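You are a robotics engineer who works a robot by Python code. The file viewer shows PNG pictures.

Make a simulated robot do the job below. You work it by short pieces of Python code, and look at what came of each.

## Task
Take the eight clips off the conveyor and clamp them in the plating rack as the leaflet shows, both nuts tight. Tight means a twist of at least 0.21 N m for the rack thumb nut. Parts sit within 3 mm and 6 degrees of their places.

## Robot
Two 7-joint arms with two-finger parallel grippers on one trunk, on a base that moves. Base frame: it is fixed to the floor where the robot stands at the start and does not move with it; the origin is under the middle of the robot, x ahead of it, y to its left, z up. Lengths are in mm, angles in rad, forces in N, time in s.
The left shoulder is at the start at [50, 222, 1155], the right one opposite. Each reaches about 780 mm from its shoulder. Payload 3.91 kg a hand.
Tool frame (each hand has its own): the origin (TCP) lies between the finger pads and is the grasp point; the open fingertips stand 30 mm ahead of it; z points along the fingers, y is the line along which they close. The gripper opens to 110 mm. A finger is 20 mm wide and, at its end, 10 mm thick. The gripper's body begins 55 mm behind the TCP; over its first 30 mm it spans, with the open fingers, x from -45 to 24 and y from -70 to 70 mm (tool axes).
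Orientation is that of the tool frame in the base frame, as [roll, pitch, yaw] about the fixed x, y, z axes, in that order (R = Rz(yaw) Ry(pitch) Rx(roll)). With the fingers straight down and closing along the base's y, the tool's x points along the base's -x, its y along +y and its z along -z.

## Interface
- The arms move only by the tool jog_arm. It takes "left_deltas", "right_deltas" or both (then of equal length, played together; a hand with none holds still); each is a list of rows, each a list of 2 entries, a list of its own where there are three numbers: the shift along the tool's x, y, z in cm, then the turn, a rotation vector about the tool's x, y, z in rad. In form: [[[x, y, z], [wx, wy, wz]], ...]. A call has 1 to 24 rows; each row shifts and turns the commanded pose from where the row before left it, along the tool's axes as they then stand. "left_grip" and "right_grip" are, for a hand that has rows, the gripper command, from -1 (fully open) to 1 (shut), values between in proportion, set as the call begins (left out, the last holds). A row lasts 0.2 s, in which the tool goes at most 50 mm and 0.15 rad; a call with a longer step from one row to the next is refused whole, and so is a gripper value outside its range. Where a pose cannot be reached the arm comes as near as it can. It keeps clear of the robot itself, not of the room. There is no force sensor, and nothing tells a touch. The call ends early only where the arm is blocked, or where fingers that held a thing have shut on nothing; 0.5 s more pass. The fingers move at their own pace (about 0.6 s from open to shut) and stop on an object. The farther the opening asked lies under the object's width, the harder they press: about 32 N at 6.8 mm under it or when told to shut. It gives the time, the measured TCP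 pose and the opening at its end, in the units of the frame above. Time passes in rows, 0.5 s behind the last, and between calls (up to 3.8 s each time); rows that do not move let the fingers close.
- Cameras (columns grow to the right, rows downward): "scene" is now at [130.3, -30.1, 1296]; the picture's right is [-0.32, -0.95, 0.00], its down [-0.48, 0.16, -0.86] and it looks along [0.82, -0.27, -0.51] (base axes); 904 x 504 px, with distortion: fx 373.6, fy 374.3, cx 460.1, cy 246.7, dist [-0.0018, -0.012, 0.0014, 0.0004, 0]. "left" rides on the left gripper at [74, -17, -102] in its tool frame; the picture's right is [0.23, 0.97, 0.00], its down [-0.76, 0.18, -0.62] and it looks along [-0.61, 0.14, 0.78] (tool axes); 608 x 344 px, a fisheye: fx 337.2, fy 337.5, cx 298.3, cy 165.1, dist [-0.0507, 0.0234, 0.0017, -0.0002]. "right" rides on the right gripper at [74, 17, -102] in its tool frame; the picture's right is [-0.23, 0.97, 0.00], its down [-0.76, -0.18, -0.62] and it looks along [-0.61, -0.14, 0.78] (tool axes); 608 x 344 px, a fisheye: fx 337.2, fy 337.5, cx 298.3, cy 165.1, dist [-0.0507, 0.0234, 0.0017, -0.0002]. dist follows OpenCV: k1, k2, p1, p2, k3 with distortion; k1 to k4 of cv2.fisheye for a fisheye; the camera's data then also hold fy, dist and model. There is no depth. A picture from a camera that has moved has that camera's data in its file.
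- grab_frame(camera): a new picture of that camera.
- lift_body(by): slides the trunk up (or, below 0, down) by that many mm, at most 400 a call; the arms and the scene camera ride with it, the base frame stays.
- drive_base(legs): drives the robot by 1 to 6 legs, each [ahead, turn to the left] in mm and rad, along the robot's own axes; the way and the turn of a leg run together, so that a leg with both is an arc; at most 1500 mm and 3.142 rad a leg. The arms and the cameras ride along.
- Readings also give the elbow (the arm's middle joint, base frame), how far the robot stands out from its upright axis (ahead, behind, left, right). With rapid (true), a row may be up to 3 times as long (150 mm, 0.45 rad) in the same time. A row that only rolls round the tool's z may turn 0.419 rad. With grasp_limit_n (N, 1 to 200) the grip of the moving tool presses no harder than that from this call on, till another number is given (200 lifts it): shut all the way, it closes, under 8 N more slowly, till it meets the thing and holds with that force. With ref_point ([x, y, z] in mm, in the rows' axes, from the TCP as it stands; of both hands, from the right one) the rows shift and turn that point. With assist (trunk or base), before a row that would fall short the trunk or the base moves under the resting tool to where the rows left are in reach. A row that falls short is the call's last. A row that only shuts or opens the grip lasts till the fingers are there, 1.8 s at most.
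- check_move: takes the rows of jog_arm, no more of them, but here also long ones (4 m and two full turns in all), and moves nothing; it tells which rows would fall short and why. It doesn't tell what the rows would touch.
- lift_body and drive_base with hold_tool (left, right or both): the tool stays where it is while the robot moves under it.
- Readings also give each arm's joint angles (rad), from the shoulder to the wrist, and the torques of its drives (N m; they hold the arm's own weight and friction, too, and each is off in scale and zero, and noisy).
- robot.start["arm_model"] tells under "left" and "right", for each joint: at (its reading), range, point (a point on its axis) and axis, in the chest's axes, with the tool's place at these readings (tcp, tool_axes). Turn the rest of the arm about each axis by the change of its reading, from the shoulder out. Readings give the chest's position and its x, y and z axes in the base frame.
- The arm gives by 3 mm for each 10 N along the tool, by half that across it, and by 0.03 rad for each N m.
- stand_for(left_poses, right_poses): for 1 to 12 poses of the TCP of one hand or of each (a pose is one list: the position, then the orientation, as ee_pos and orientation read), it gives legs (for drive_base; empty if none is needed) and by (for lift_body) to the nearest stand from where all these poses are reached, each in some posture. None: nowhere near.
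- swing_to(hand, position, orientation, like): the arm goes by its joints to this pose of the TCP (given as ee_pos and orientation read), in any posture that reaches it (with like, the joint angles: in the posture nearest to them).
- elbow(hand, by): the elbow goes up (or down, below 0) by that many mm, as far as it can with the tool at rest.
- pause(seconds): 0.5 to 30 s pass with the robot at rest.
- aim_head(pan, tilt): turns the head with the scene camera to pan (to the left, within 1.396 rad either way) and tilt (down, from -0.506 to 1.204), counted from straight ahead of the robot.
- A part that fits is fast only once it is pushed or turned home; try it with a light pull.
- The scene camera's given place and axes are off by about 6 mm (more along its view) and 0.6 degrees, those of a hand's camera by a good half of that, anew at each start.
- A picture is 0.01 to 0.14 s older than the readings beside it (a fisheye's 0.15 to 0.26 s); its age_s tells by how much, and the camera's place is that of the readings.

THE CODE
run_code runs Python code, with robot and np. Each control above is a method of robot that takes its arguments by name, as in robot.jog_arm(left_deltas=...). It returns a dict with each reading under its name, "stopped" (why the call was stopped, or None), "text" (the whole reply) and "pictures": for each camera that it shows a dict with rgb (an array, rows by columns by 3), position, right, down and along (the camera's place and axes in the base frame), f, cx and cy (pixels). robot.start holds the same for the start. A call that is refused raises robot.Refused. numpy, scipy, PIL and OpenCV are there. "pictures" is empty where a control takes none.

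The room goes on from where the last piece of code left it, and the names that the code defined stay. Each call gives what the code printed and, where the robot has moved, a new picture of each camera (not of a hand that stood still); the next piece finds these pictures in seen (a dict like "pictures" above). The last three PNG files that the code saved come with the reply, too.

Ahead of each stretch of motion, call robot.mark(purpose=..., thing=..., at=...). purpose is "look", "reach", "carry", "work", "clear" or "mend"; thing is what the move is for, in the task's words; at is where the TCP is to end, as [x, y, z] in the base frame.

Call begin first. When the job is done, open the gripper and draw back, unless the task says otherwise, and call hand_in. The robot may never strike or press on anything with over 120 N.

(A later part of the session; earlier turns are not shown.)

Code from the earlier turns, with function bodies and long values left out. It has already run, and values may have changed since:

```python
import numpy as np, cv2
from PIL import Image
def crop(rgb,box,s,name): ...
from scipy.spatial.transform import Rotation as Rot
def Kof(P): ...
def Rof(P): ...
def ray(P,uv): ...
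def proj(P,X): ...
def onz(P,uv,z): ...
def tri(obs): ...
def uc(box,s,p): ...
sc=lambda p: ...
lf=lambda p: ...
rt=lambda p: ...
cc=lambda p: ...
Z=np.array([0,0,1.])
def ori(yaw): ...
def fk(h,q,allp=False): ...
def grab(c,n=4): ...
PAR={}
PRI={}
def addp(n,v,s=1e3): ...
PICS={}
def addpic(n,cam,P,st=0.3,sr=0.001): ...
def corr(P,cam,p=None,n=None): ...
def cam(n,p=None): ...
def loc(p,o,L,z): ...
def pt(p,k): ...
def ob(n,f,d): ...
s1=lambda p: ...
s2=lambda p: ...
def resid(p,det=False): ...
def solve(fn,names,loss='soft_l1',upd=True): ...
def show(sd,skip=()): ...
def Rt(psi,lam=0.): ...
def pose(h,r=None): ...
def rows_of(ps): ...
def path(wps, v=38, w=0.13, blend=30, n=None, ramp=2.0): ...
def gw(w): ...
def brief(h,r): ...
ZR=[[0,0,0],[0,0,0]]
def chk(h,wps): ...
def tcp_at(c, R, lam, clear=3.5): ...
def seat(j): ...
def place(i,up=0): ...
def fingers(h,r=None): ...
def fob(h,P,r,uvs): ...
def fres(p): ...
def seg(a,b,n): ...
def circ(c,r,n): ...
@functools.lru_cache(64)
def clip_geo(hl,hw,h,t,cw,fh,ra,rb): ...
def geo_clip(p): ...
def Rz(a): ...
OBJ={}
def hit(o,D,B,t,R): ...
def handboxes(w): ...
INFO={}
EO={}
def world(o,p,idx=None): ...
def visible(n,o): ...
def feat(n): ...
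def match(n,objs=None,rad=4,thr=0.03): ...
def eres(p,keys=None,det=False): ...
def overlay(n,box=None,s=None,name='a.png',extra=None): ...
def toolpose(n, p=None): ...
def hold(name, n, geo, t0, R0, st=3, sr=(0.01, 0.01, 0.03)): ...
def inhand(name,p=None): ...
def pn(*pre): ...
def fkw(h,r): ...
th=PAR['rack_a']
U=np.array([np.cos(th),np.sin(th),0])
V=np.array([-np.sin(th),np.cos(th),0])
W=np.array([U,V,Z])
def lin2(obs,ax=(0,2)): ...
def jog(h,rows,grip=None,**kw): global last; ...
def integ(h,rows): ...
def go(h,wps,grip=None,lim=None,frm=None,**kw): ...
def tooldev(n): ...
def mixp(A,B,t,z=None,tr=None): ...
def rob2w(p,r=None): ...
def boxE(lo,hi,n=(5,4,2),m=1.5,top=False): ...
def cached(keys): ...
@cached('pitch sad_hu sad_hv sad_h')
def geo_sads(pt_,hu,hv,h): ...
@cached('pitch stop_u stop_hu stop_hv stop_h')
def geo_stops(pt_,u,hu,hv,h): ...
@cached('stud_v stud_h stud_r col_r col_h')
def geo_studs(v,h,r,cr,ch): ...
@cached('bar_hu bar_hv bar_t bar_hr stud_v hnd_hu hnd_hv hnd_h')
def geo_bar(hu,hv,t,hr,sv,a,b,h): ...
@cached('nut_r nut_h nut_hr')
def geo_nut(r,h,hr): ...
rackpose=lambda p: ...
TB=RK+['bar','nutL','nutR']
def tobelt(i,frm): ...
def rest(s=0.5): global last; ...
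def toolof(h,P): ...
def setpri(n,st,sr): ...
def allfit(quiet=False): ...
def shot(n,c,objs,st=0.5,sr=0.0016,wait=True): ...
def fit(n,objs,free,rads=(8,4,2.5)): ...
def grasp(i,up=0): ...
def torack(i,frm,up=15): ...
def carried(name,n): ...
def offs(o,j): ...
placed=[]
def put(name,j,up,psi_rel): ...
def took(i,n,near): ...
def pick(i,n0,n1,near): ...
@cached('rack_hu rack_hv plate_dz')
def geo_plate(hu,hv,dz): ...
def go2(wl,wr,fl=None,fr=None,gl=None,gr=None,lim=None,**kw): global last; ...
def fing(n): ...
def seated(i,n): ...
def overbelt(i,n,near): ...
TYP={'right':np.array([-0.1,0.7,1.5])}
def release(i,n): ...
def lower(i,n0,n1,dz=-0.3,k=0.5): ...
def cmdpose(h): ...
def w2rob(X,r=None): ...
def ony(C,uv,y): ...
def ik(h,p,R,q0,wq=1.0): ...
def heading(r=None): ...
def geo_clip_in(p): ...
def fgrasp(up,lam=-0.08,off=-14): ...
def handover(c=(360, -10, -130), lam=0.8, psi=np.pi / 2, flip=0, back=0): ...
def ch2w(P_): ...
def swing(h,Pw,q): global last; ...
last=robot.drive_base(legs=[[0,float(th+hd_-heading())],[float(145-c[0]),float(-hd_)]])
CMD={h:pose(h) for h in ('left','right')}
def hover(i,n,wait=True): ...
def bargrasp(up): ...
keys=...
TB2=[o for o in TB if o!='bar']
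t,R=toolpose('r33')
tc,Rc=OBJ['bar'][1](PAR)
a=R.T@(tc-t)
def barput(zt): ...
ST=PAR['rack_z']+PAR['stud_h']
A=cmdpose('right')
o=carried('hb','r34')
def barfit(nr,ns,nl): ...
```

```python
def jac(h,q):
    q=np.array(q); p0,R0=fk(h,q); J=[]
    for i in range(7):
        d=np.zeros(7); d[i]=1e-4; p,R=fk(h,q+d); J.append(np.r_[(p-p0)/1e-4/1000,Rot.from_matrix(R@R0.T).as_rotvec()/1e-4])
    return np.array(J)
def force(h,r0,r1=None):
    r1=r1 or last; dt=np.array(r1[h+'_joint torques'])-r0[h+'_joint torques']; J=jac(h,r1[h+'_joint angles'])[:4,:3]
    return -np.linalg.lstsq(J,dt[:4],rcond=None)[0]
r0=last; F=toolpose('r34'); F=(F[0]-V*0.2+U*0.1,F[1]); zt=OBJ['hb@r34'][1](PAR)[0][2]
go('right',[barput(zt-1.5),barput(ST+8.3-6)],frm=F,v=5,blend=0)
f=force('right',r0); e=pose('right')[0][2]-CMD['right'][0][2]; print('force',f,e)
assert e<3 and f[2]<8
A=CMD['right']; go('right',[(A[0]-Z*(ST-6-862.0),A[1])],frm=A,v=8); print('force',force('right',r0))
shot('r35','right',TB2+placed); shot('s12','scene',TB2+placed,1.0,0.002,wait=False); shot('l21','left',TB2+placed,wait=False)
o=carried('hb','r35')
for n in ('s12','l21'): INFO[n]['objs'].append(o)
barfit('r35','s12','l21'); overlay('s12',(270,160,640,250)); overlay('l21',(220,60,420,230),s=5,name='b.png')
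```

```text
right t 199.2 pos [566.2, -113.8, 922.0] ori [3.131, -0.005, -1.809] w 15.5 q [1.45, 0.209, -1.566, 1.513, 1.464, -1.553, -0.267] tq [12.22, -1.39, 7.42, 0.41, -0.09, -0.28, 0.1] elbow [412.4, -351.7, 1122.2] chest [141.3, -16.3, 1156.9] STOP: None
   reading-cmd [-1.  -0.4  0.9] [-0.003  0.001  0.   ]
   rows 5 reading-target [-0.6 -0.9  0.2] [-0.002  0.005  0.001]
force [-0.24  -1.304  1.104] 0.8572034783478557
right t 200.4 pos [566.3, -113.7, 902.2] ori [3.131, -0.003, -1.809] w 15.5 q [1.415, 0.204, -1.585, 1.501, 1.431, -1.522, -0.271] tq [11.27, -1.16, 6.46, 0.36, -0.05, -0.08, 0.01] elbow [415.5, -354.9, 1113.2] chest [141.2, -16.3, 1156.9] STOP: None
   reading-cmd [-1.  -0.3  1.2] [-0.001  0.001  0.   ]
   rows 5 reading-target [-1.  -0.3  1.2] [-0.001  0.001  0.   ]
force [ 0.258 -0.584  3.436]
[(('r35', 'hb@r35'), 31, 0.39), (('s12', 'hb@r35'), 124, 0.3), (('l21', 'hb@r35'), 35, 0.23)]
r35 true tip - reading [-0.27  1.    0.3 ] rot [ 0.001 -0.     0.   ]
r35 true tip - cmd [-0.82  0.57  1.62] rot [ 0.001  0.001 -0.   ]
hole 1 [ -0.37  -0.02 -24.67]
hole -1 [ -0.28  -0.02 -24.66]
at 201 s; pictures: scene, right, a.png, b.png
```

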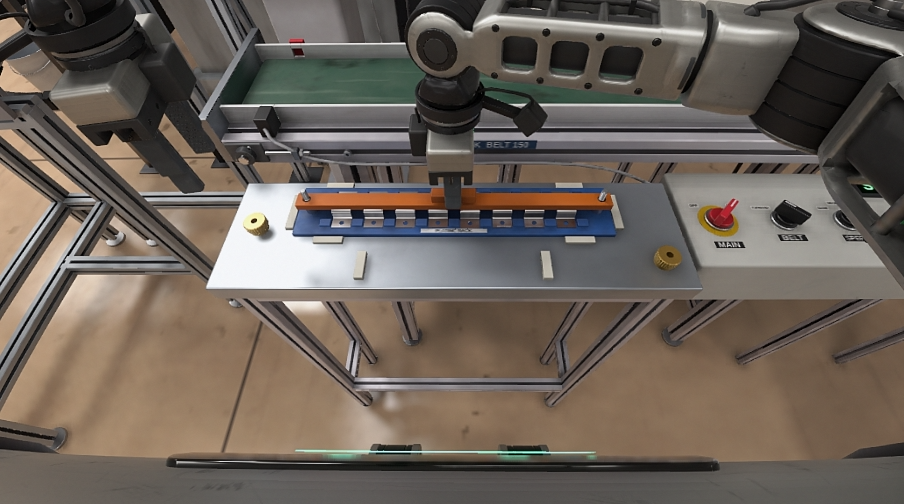

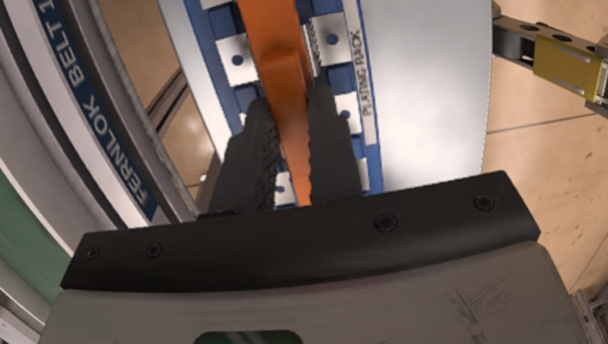

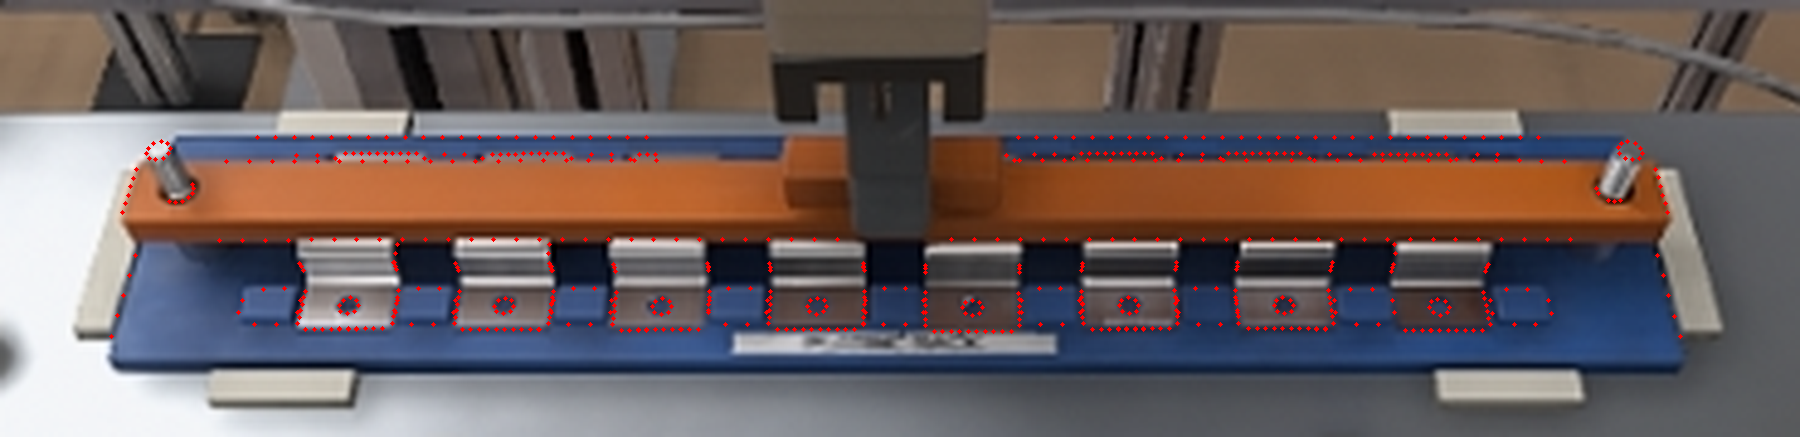

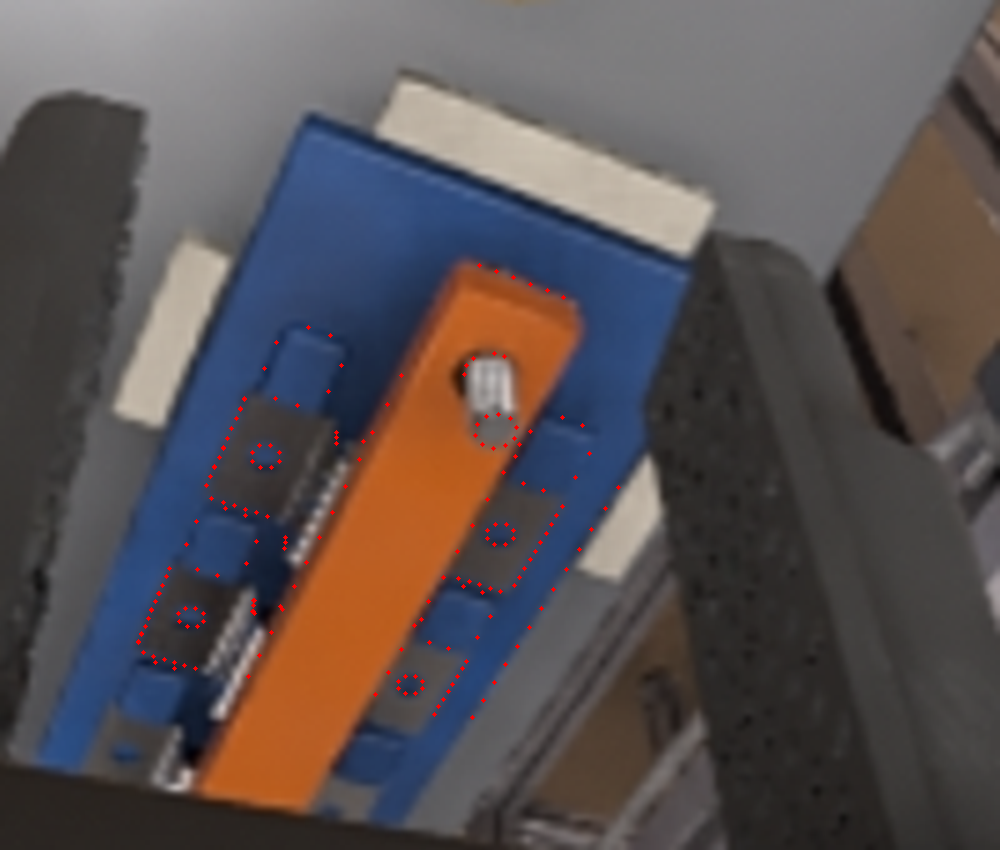

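```python
import inspect
for c,nm in (('scene','a.png'),('left','b.png'),('right','c.png')):
    P=grab(c); Image.fromarray(P['rgb']).resize((P['rgb'].shape[1]*2,P['rgb'].shape[0]*2),Image.LANCZOS).save(nm)
print({k:round(v,2) for k,v in PAR.items() if k.startswith(('nut','bar','stud','rack'))})
print(robot.start['arm_model']['right'])
```

```text
{'rack_x': np.float64(566.67), 'rack_y': np.float64(-113.62), 'rack_a': np.float64(-0.24), 'rack_z': np.float64(849.57), 'stud_v': np.float64(200.07), 'stud_h': np.float64(38.56), 'rack_hu': np.float64(41.58), 'rack_hv': np.float64(220.56), 'bar_x': np.float64(481.29), 'bar_y': np.float64(-92.85), 'bar_a': np.float64(-0.24), 'bar_z': np.float64(857.22), 'bar_hu': np.float64(10.85), 'bar_hv': np.float64(214.01), 'nutL_x': np.float64(604.97), 'nutL_y': np.float64(155.76), 'nutR_x': np.float64(423.33), 'nutR_y': np.float64(-362.46), 'nut_z': np.float64(857.74), 'rack_t': np.float64(6.0), 'stud_r': np.float64(3.23), 'bar_t': np.float64(8.32), 'bar_hr': np.float64(4.05), 'nut_r': np.float64(14.42), 'nut_h': np.float64(17.0), 'nut_hr': np.float64(3.67)}
{'at': [0.63006, 2.08549, -0.51854, 1.88845, 2.01359, -1.60134, 0.04014], 'range': [[-1.15192, 2.96706], [-0.40143, 2.56563], [-2.56563, 2.56563], [0.03491, 2.51327], [-2.86234, 2.86234], [-2.00713, 2.00713], [-3.00197, 3.00197]], 'point': [[50.0, -157.8, 0.0], [50.0, -222.2, 0.0], [24.1, -300.0, 35.5], [-17.2, -486.2, 121.6], [75.3, -500.5, 133.0], [270.9, -492.7, 139.1], [270.9, -492.7, 84.1]], 'axis': [[0.0, -1.0, 0.0], [-0.808, 0.0, -0.5892], [-0.29, -0.8704, 0.3977], [-0.045, 0.4275, 0.9029], [0.9987, 0.0401, 0.0308], [0.0401, -0.9992, 0.0005], [0.0003, -0.0005, -1.0]], 'slides': [False, False, False, False, False, False, False], 'tcp': [271.0, -492.8, -50.9], 'tool_axes': [[-1.0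, 0.0, -0.0003], [0.0, 1.0, -0.0005], [0.0003, -0.0005, -1.0]]}
at 201 s; pictures: a.png, b.png, c.png
```

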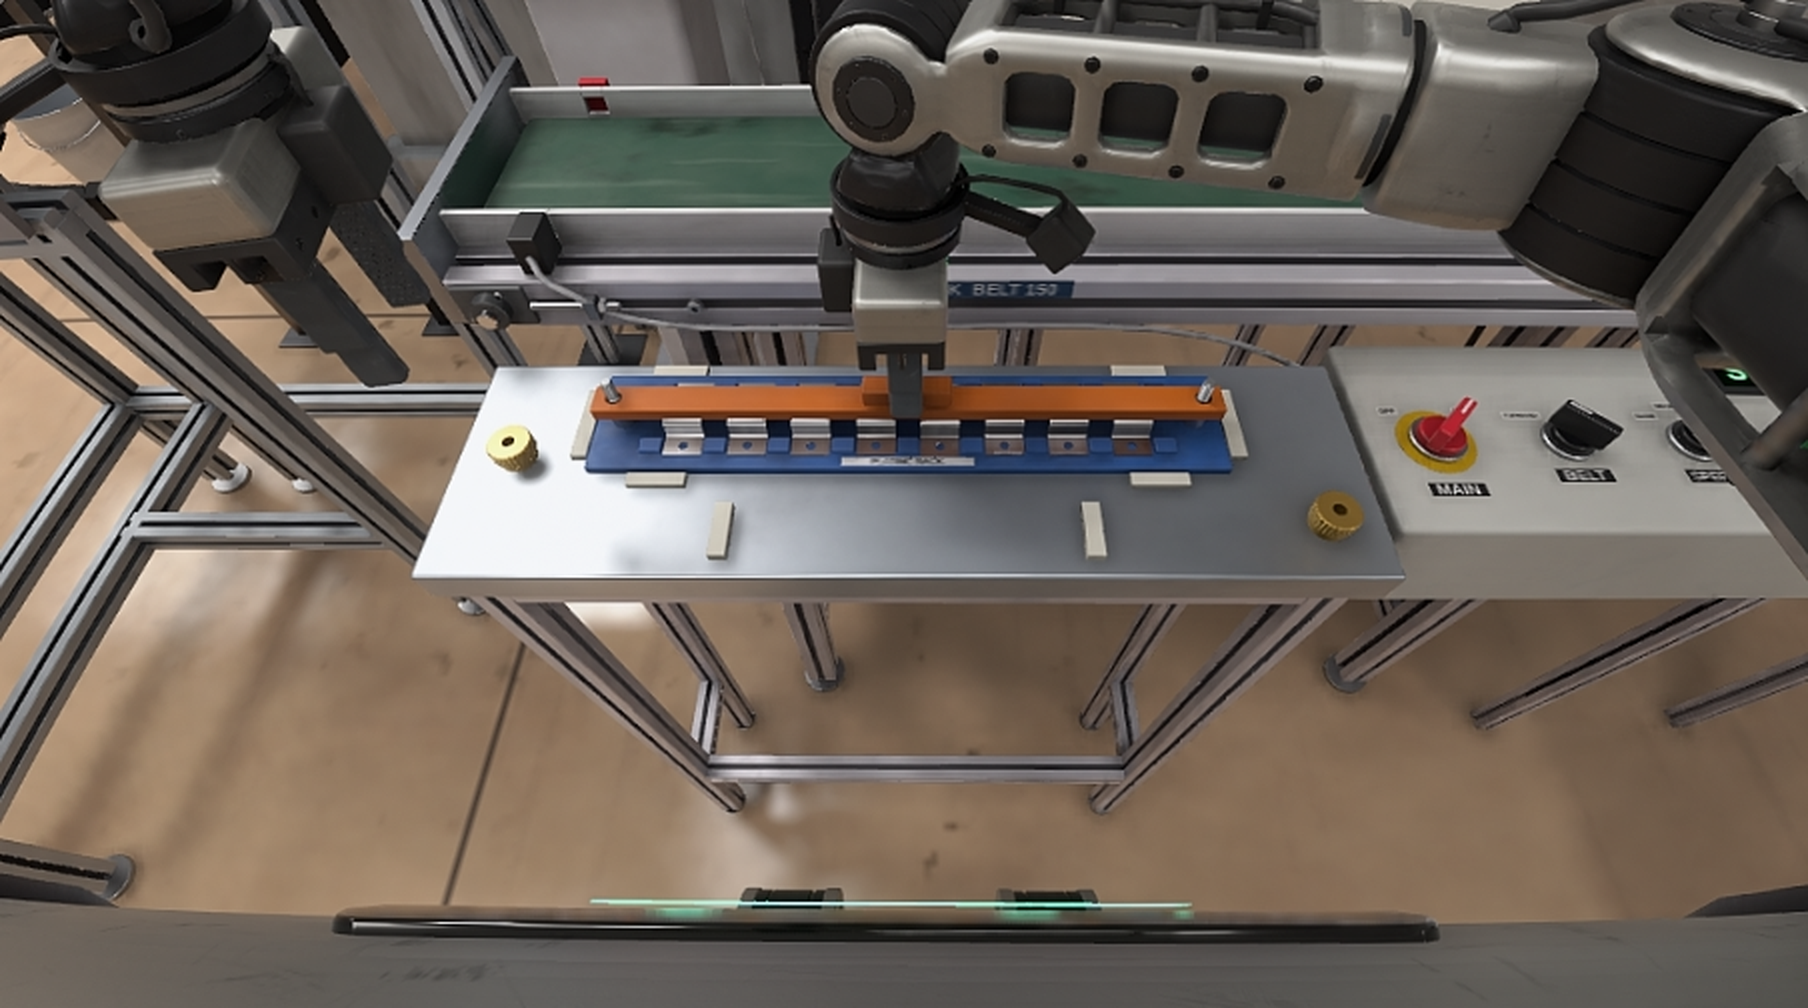

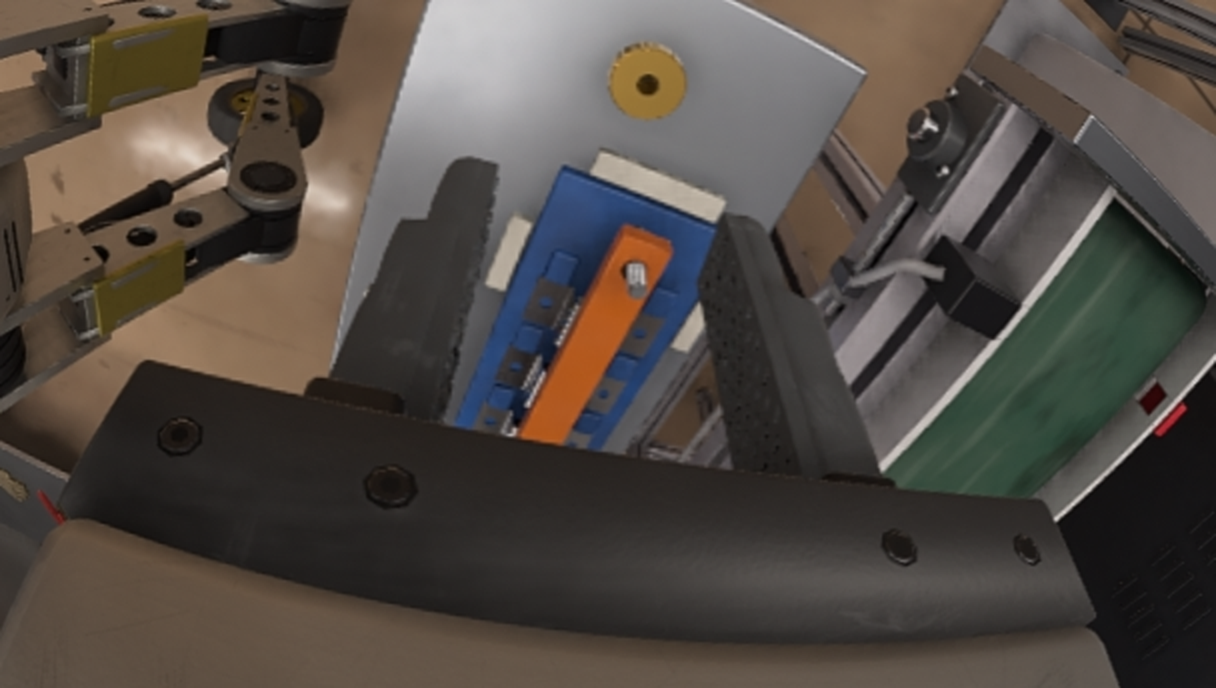

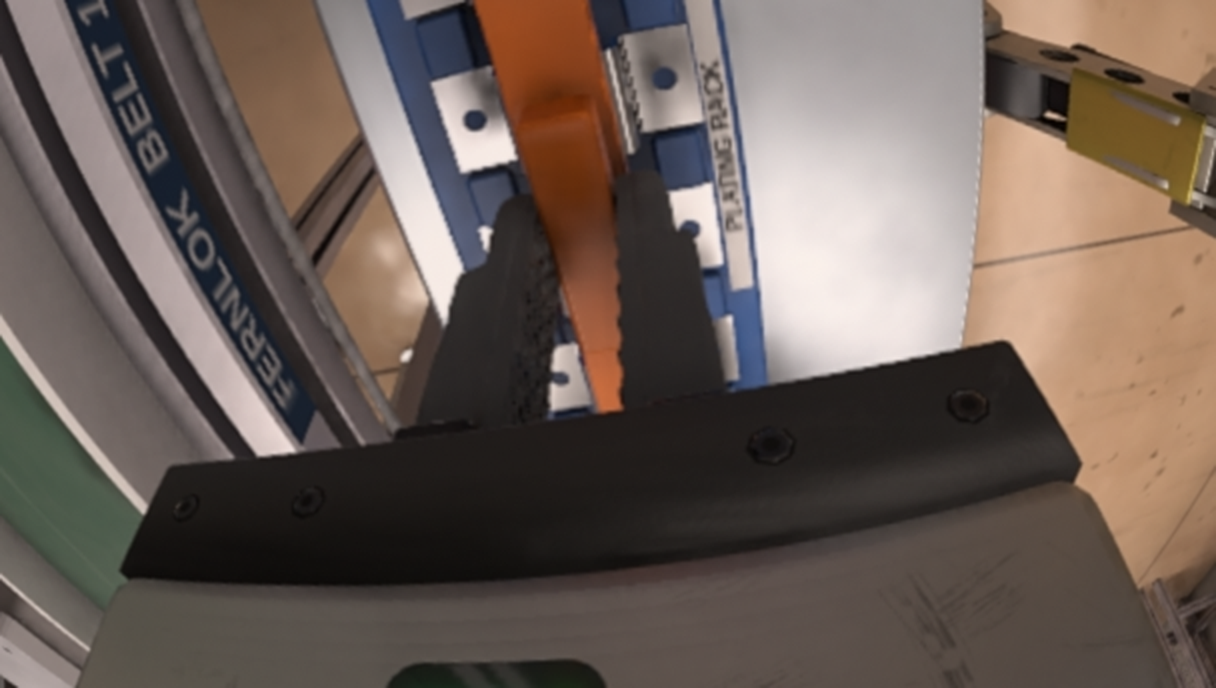

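```python
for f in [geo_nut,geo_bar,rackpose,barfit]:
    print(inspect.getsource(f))
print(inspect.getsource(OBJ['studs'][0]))
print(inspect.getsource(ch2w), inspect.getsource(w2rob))
print(TB,TB2,placed)
print({h:(CMD[h][0].round(1),(W@(pose(h)[0]-CMD[h][0])).round(1)) for h in CMD},TYP)
print(OBJ['hb@r35'][1](PAR))
def w2c(p,R):
    A=np.array(last['chest axes']); c=np.array(last['chest position']); return A@(p-c),A@R
SL,SR=pt(PAR,('stud',1)),pt(PAR,('stud',-1)); NL,NR=pt(PAR,('nut','L')),pt(PAR,('nut','R'))
print(SL,SR,NL,NR)
for h,S,N,psis in (('right',SR,NR,th+np.pi/2+np.array([1.8,2.0,2.2,2.4])),('left',SL,NL,th+np.array([-1.4,-1.2,-1.0]))):
    for psi in psis:
        for nm,p in (('nut',N+[0,0,17]),('stud',S+[0,0,34])):
            q,e=ik(h,*w2c(p,Rt(psi)),last[h+'_joint angles']); print(h,round(psi-th,2),nm,q.round(2),round(e,1))
```

```text
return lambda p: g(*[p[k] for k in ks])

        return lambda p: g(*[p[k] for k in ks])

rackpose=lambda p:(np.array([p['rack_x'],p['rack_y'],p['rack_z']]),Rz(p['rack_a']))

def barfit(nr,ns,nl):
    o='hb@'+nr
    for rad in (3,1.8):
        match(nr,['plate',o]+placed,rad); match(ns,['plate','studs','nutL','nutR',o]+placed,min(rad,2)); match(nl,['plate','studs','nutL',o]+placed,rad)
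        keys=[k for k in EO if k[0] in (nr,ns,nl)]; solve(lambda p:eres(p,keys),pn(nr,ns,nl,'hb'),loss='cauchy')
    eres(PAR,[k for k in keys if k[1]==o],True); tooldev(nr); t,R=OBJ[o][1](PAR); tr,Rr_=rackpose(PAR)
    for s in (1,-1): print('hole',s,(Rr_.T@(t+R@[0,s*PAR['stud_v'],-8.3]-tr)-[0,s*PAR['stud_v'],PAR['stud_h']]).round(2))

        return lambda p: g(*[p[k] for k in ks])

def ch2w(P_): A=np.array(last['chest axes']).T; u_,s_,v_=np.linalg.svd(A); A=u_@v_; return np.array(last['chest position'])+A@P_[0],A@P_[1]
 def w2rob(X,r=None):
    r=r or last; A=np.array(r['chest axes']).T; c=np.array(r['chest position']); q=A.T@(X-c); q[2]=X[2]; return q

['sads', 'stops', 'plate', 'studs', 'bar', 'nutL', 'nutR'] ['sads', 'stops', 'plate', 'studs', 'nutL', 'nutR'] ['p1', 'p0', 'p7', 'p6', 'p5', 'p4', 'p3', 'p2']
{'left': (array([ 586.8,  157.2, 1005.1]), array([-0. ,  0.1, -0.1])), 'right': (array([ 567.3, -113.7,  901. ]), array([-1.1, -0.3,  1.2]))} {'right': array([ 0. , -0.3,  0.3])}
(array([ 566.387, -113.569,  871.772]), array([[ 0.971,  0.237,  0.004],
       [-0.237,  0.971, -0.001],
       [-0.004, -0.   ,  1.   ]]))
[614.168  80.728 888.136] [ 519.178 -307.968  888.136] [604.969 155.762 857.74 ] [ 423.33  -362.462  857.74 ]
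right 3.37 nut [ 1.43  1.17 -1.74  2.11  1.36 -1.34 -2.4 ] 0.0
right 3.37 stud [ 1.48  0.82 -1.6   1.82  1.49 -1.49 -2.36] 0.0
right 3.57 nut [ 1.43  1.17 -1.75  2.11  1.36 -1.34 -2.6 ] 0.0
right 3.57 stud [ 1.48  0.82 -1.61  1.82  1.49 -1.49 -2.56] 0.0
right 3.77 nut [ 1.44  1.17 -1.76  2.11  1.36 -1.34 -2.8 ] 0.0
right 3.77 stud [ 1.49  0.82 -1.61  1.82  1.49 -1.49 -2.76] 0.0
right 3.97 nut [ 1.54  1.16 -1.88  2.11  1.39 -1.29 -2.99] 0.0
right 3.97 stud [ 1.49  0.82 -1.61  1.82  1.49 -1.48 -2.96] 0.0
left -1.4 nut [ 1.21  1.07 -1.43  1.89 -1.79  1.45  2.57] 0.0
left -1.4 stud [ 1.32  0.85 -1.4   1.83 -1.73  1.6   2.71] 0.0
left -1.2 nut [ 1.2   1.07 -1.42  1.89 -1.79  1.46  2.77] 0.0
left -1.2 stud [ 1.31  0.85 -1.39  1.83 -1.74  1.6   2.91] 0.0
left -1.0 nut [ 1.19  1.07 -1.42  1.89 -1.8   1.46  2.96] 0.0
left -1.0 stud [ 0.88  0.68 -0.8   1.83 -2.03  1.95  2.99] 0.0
at 201 s; pictures: none, as the robot has not moved
```

```python
PAR.update(bar_x=566.5,bar_y=-113.6,bar_a=PAR['rack_a'],bar_z=871.0)
for k,s in (('bar_x',1.),('bar_y',1.),('bar_a',0.005),('bar_z',2.)): PRI[k]=(PAR[k],s)
for k in [k for k in EO if k[1]=='bar']: EO.pop(k)
p0,R0=CMD['right']
robot.mark(purpose='clear',thing='clamp bar',at=(p0+[0,0,28]).tolist())
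jog('right',[ZR] if np.ndim(ZR[0][0])==0 else ZR,grip=46)
psR=th+3.75; RR=Rt(psR); preR=np.r_[NR[:2],903.]
robot.mark(purpose='reach',thing='right thumb nut',at=[NR[0],NR[1],874.5])
go('right',[(p0+[0,0,48],R0),(np.r_[NR[:2],945.],Rt(psR-0.1)),(preR,RR)],frm=CMD['right'],w=0.145,v=42,blend=22)
shot('r36','right',['nutR','plate','bar','studs']); overlay('r36',(100,0,500,220))
```

```text
right t 202.2 pos [567.1, -114.7, 903.0] ori [3.131, -0.003, -1.809] w 45.5 q [1.414, 0.204, -1.585, 1.499, 1.429, -1.52, -0.272] tq [11.38, -0.77, 6.63, 0.82, -0.05, -0.09, -0.01] elbow [415.5, -354.9, 1113.2] chest [141.2, -16.3, 1156.9] STOP: None
   reading-cmd [ 0.  -1.1  2. ] [-0.001  0.001  0.   ]
right t 206.4 pos [423.8, -362.3, 904.1] ori [-3.14, 0.004, 0.369] w 45.5 q [1.415, 1.189, -1.627, 2.138, 1.415, -1.436, -2.789] tq [7.18, 0.81, 6.16, 0.8, -0.03, -0.12, 0.05] elbow [196.7, -534.0, 1133.7] chest [141.3, -16.6, 1157.0] STOP: None
   reading-cmd [0.4 0.3 1.1] [-0.001  0.004 -0.   ]
   rows 19 reading-target [0.4 0.3 1.1] [-0.001  0.004 -0.   ]
at 207 s; pictures: scene, right, a.png
```

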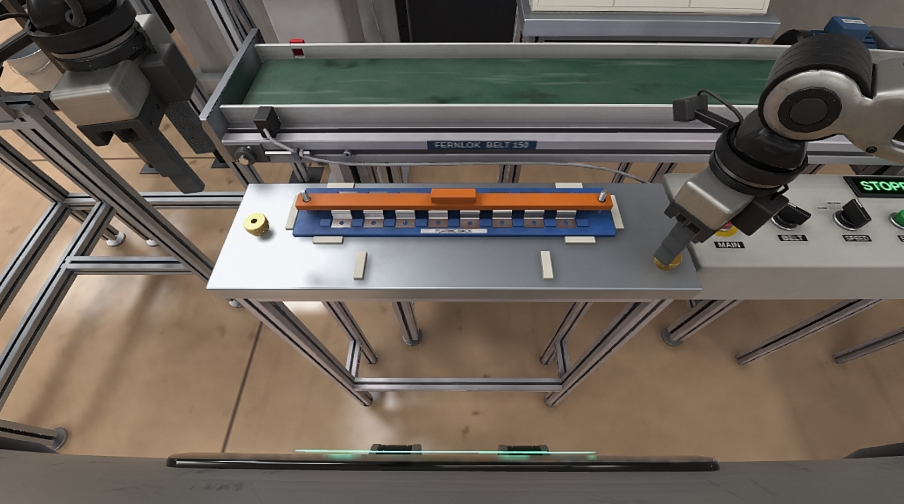

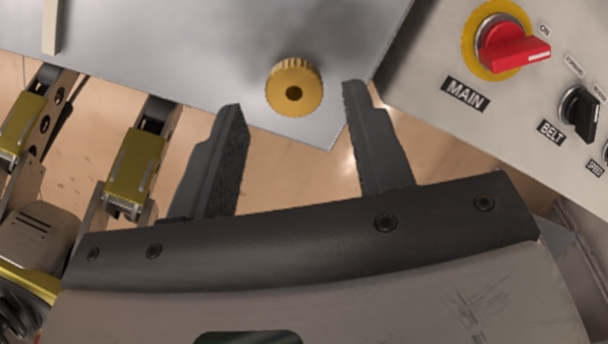

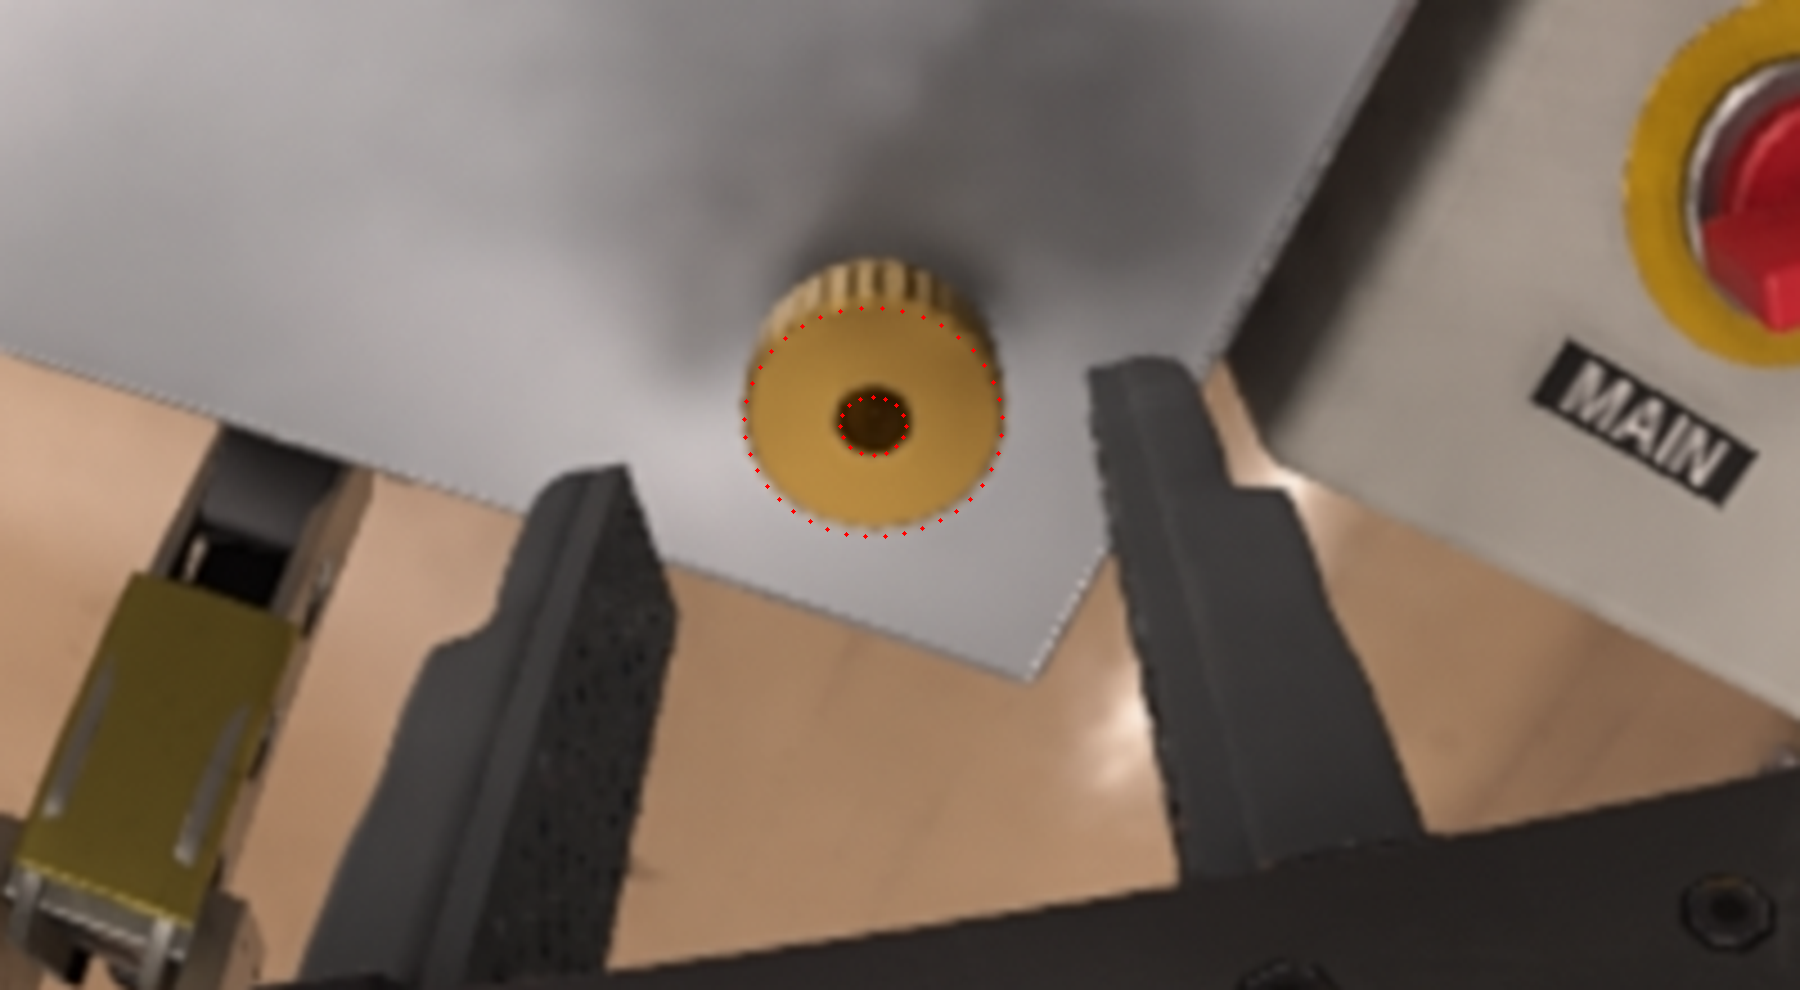

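```python
shot('s13','scene',TB+placed,wait=False); shot('l22','left',TB+placed,wait=False)
for k in range(3):
    for t in 'tr':
        PAR[f's13_{t}{k}']=PAR[f's12_{t}{k}']; PRI[f's13_{t}{k}']=PRI[f's12_{t}{k}']; PAR[f'l22_{t}{k}']=PAR[f'l21_{t}{k}']
for rad in (3,1.8):
    match('r36',['nutR'],rad); match('s13',['plate','studs','nutL','nutR','bar']+placed,min(rad,2)); match('l22',['plate','studs','nutL','bar']+placed,rad)
    keys=[k for k in EO if k[0] in ('r36','s13','l22') or k[1] in ('nutL','nutR')]
    sd=solve(lambda p:eres(p,keys),pn('r36','s13','l22','nutL','nutR','nut')+['bar_x','bar_y','bar_z','bar_a'],loss='cauchy')
eres(PAR,[k for k in keys if k[1].startswith(('nut','bar'))],True)
print({k:(round(PAR[k],2),round(sd[k],2)) for k in sd if k.startswith(('nut','bar'))}); tooldev('r36'); tooldev('l22')
NL,NR=pt(PAR,('nut','L')),pt(PAR,('nut','R'))
def ring(c,r,dz,n=24): a=np.arange(n)*2*np.pi/n; return c+np.c_[r*np.cos(a),r*np.sin(a),dz+0*a]
overlay('r36',(255,45,335,125),s=11,name='a.png',extra=np.r_[ring(NR,14.5,-12),ring(NR,14.5,-17)])
overlay('s13',(235,180,325,245),s=18,name='b.png',extra=np.r_[ring(NL,14.5,-12),ring(NL,14.5,-17)])
crop(PICS['s13'][1]['rgb'],(280,175,640,250),5,'c.png')
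```

```text
[(('l5', 'nutL'), 48, 0.43), (('s2', 'nutL'), 55, 0.28), (('s2', 'nutR'), 54, 0.31), (('r2', 'nutR'), 52, 0.4), (('l0', 'nutL'), 54, 0.25), (('r6', 'nutR'), 11, 0.29), (('l14', 'nutL'), 51, 0.29), (('s7', 'nutL'), 54, 0.27), (('s7', 'nutR'), 54, 0.24), (('s10', 'nutL'), 55, 0.25), (('s10', 'nutR'), 56, 0.25), (('l19', 'nutL'), 53, 0.17), (('s11', 'nutL'), 55, 0.27), (('s11', 'nutR'), 56, 0.28), (('l20', 'nutL'), 54, 0.13), (('s12', 'nutL'), 55, 0.25), (('s12', 'nutR'), 56, 0.23), (('l21', 'nutL'), 54, 0.16), (('r36', 'nutR'), 53, 0.29), (('s13', 'nutL'), 54, 0.25), (('s13', 'nutR'), 12, 0.42), (('s13', 'bar'), 174, 0.29), (('l22', 'nutL'), 53, 0.17), (('l22', 'bar'), 35, 0.24)]
{'nutL_x': (np.float64(605.02), np.float64(0.06)), 'nutL_y': (np.float64(155.76), np.float64(0.05)), 'nutR_x': (np.float64(423.41), np.float64(0.09)), 'nutR_y': (np.float64(-362.42), np.float64(0.1)), 'nut_z': (np.float64(857.71), np.float64(0.08)), 'nut_r': (np.float64(14.41), np.float64(0.03)), 'nut_h': (np.float64(17.0), np.float64(3.0)), 'nut_hr': (np.float64(3.84), np.float64(0.05)), 'bar_x': (np.float64(566.36), np.float64(0.24)), 'bar_y': (np.float64(-113.64), np.float64(0.2)), 'bar_z': (np.float64(871.42), np.float64(0.32)), 'bar_a': (np.float64(-0.24), np.float64(0.0))}
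r36 true tip - reading [-0.7  -0.23  0.48] rot [-0.     0.001 -0.   ]
r36 true tip - cmd [-0.28 -0.39  1.77] rot [-0.001  0.006 -0.002]
l22 true tip - reading [ 0.2   0.1  -0.14] rot [ 0.001 -0.     0.   ]
l22 true tip - cmd [-0.13  0.03 -0.33] rot [-0.    -0.001  0.001]
at 207 s; pictures: a.png, b.png, c.png
```

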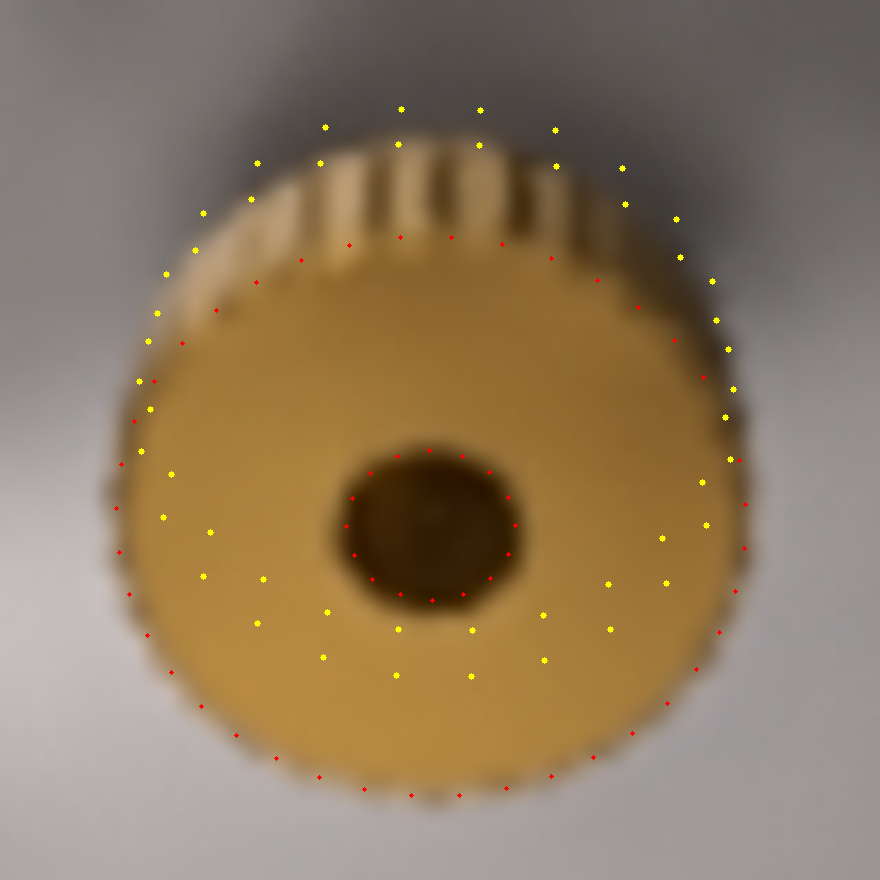

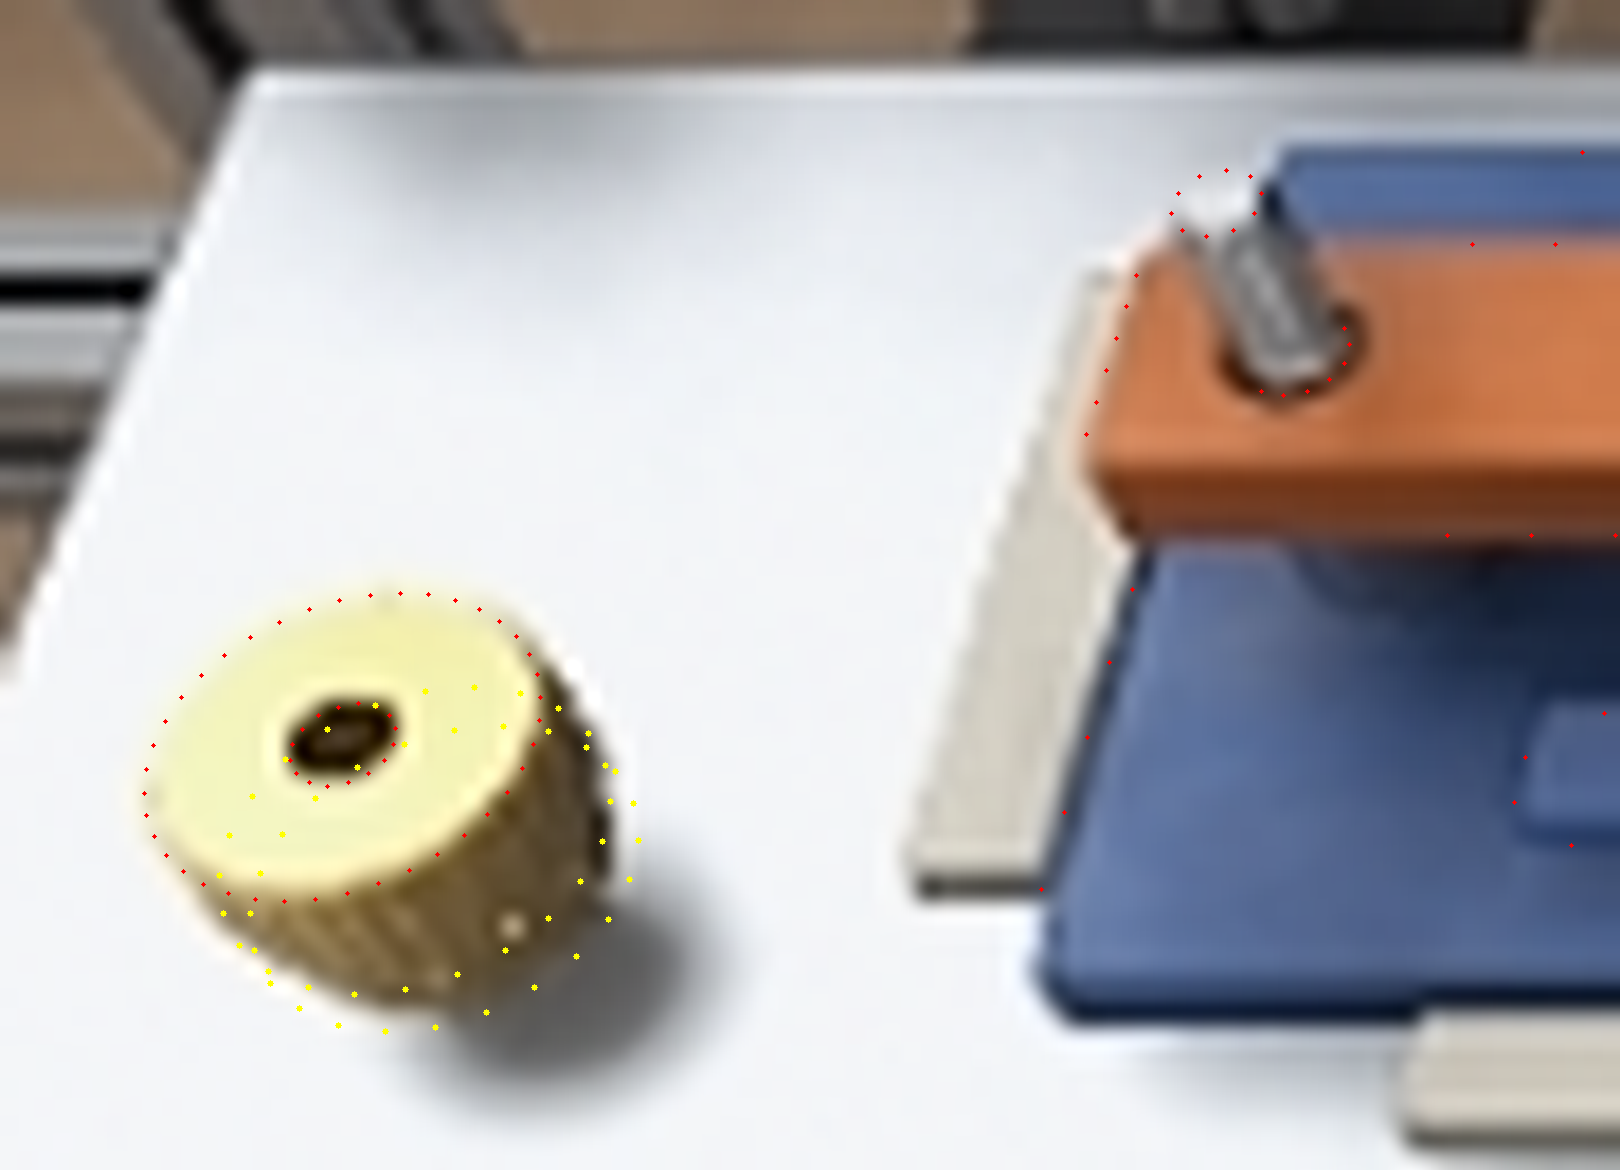

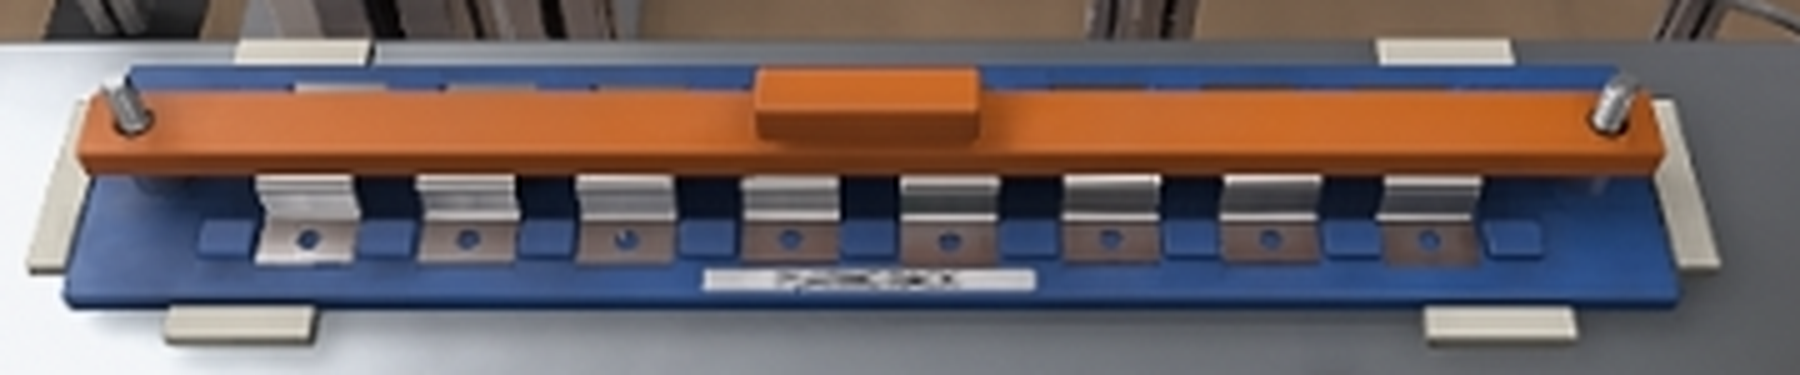

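```python
gR=np.r_[NR[:2],874.8]
go('right',[(gR,RR)],frm=toolpose('r36'),v=14)
jog('right',[ZR] if np.ndim(ZR[0][0])==0 else ZR,grip=0,grasp_limit_n=20)
shot('r37','right',[])
t,R=toolpose('r37'); hold('hnR','r37',geo_nut,R.T@(NR-t),R.T,st=(3,3,0.7),sr=(0.004,0.004,0.001))
fit('r37',['hnR'],['hnR'],rads=(5,3,1.8)); print(inhand('hnR')); overlay('r37',(200,20,420,200),s=8)
```

```text
right t 208.3 pos [423.0, -360.5, 875.1] ori [3.14, -0.003, 0.368] w 45.5 q [1.347, 1.175, -1.658, 2.119, 1.337, -1.367, -2.779] tq [6.85, 1.04, 5.88, 1.01, -0.06, -0.06, -0.05] elbow [201.7, -535.1, 1124.4] chest [141.3, -16.6, 1157.0] STOP: None
   reading-cmd [-1.1  1.4  2.1] [-0.001  0.003 -0.003]
   rows 5 reading-target [-0.9  1.8  0.3] [ 0.    -0.003 -0.001]
right t 209.3 pos [423.0, -360.6, 875.1] ori [3.141, -0.003, 0.368] w 28.7 q [1.347, 1.175, -1.658, 2.119, 1.339, -1.367, -2.779] tq [7.01, 0.55, 5.95, 0.87, -0.04, -0.13, 0.0] elbow [201.7, -535.1, 1124.4] chest [141.3, -16.6, 1157.0] STOP: None
   reading-cmd [-1.1  1.3  2.1] [-0.     0.003 -0.003]
[(('r37', 'hnR'), 39, 0.4)]
   hnR_t0=0.986 hnR_r0=0.001 hnR_t1=1.698 hnR_r1=0.000 hnR_t2=0.269 hnR_r2=0.000
(array([ 1.059,  0.031, 16.555]), array([[ 0.933,  0.36 ,  0.002],
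       [ 0.36 , -0.933,  0.002],
       [ 0.003, -0.001, -1.   ]]))
at 210 s; pictures: scene, right, a.png
```

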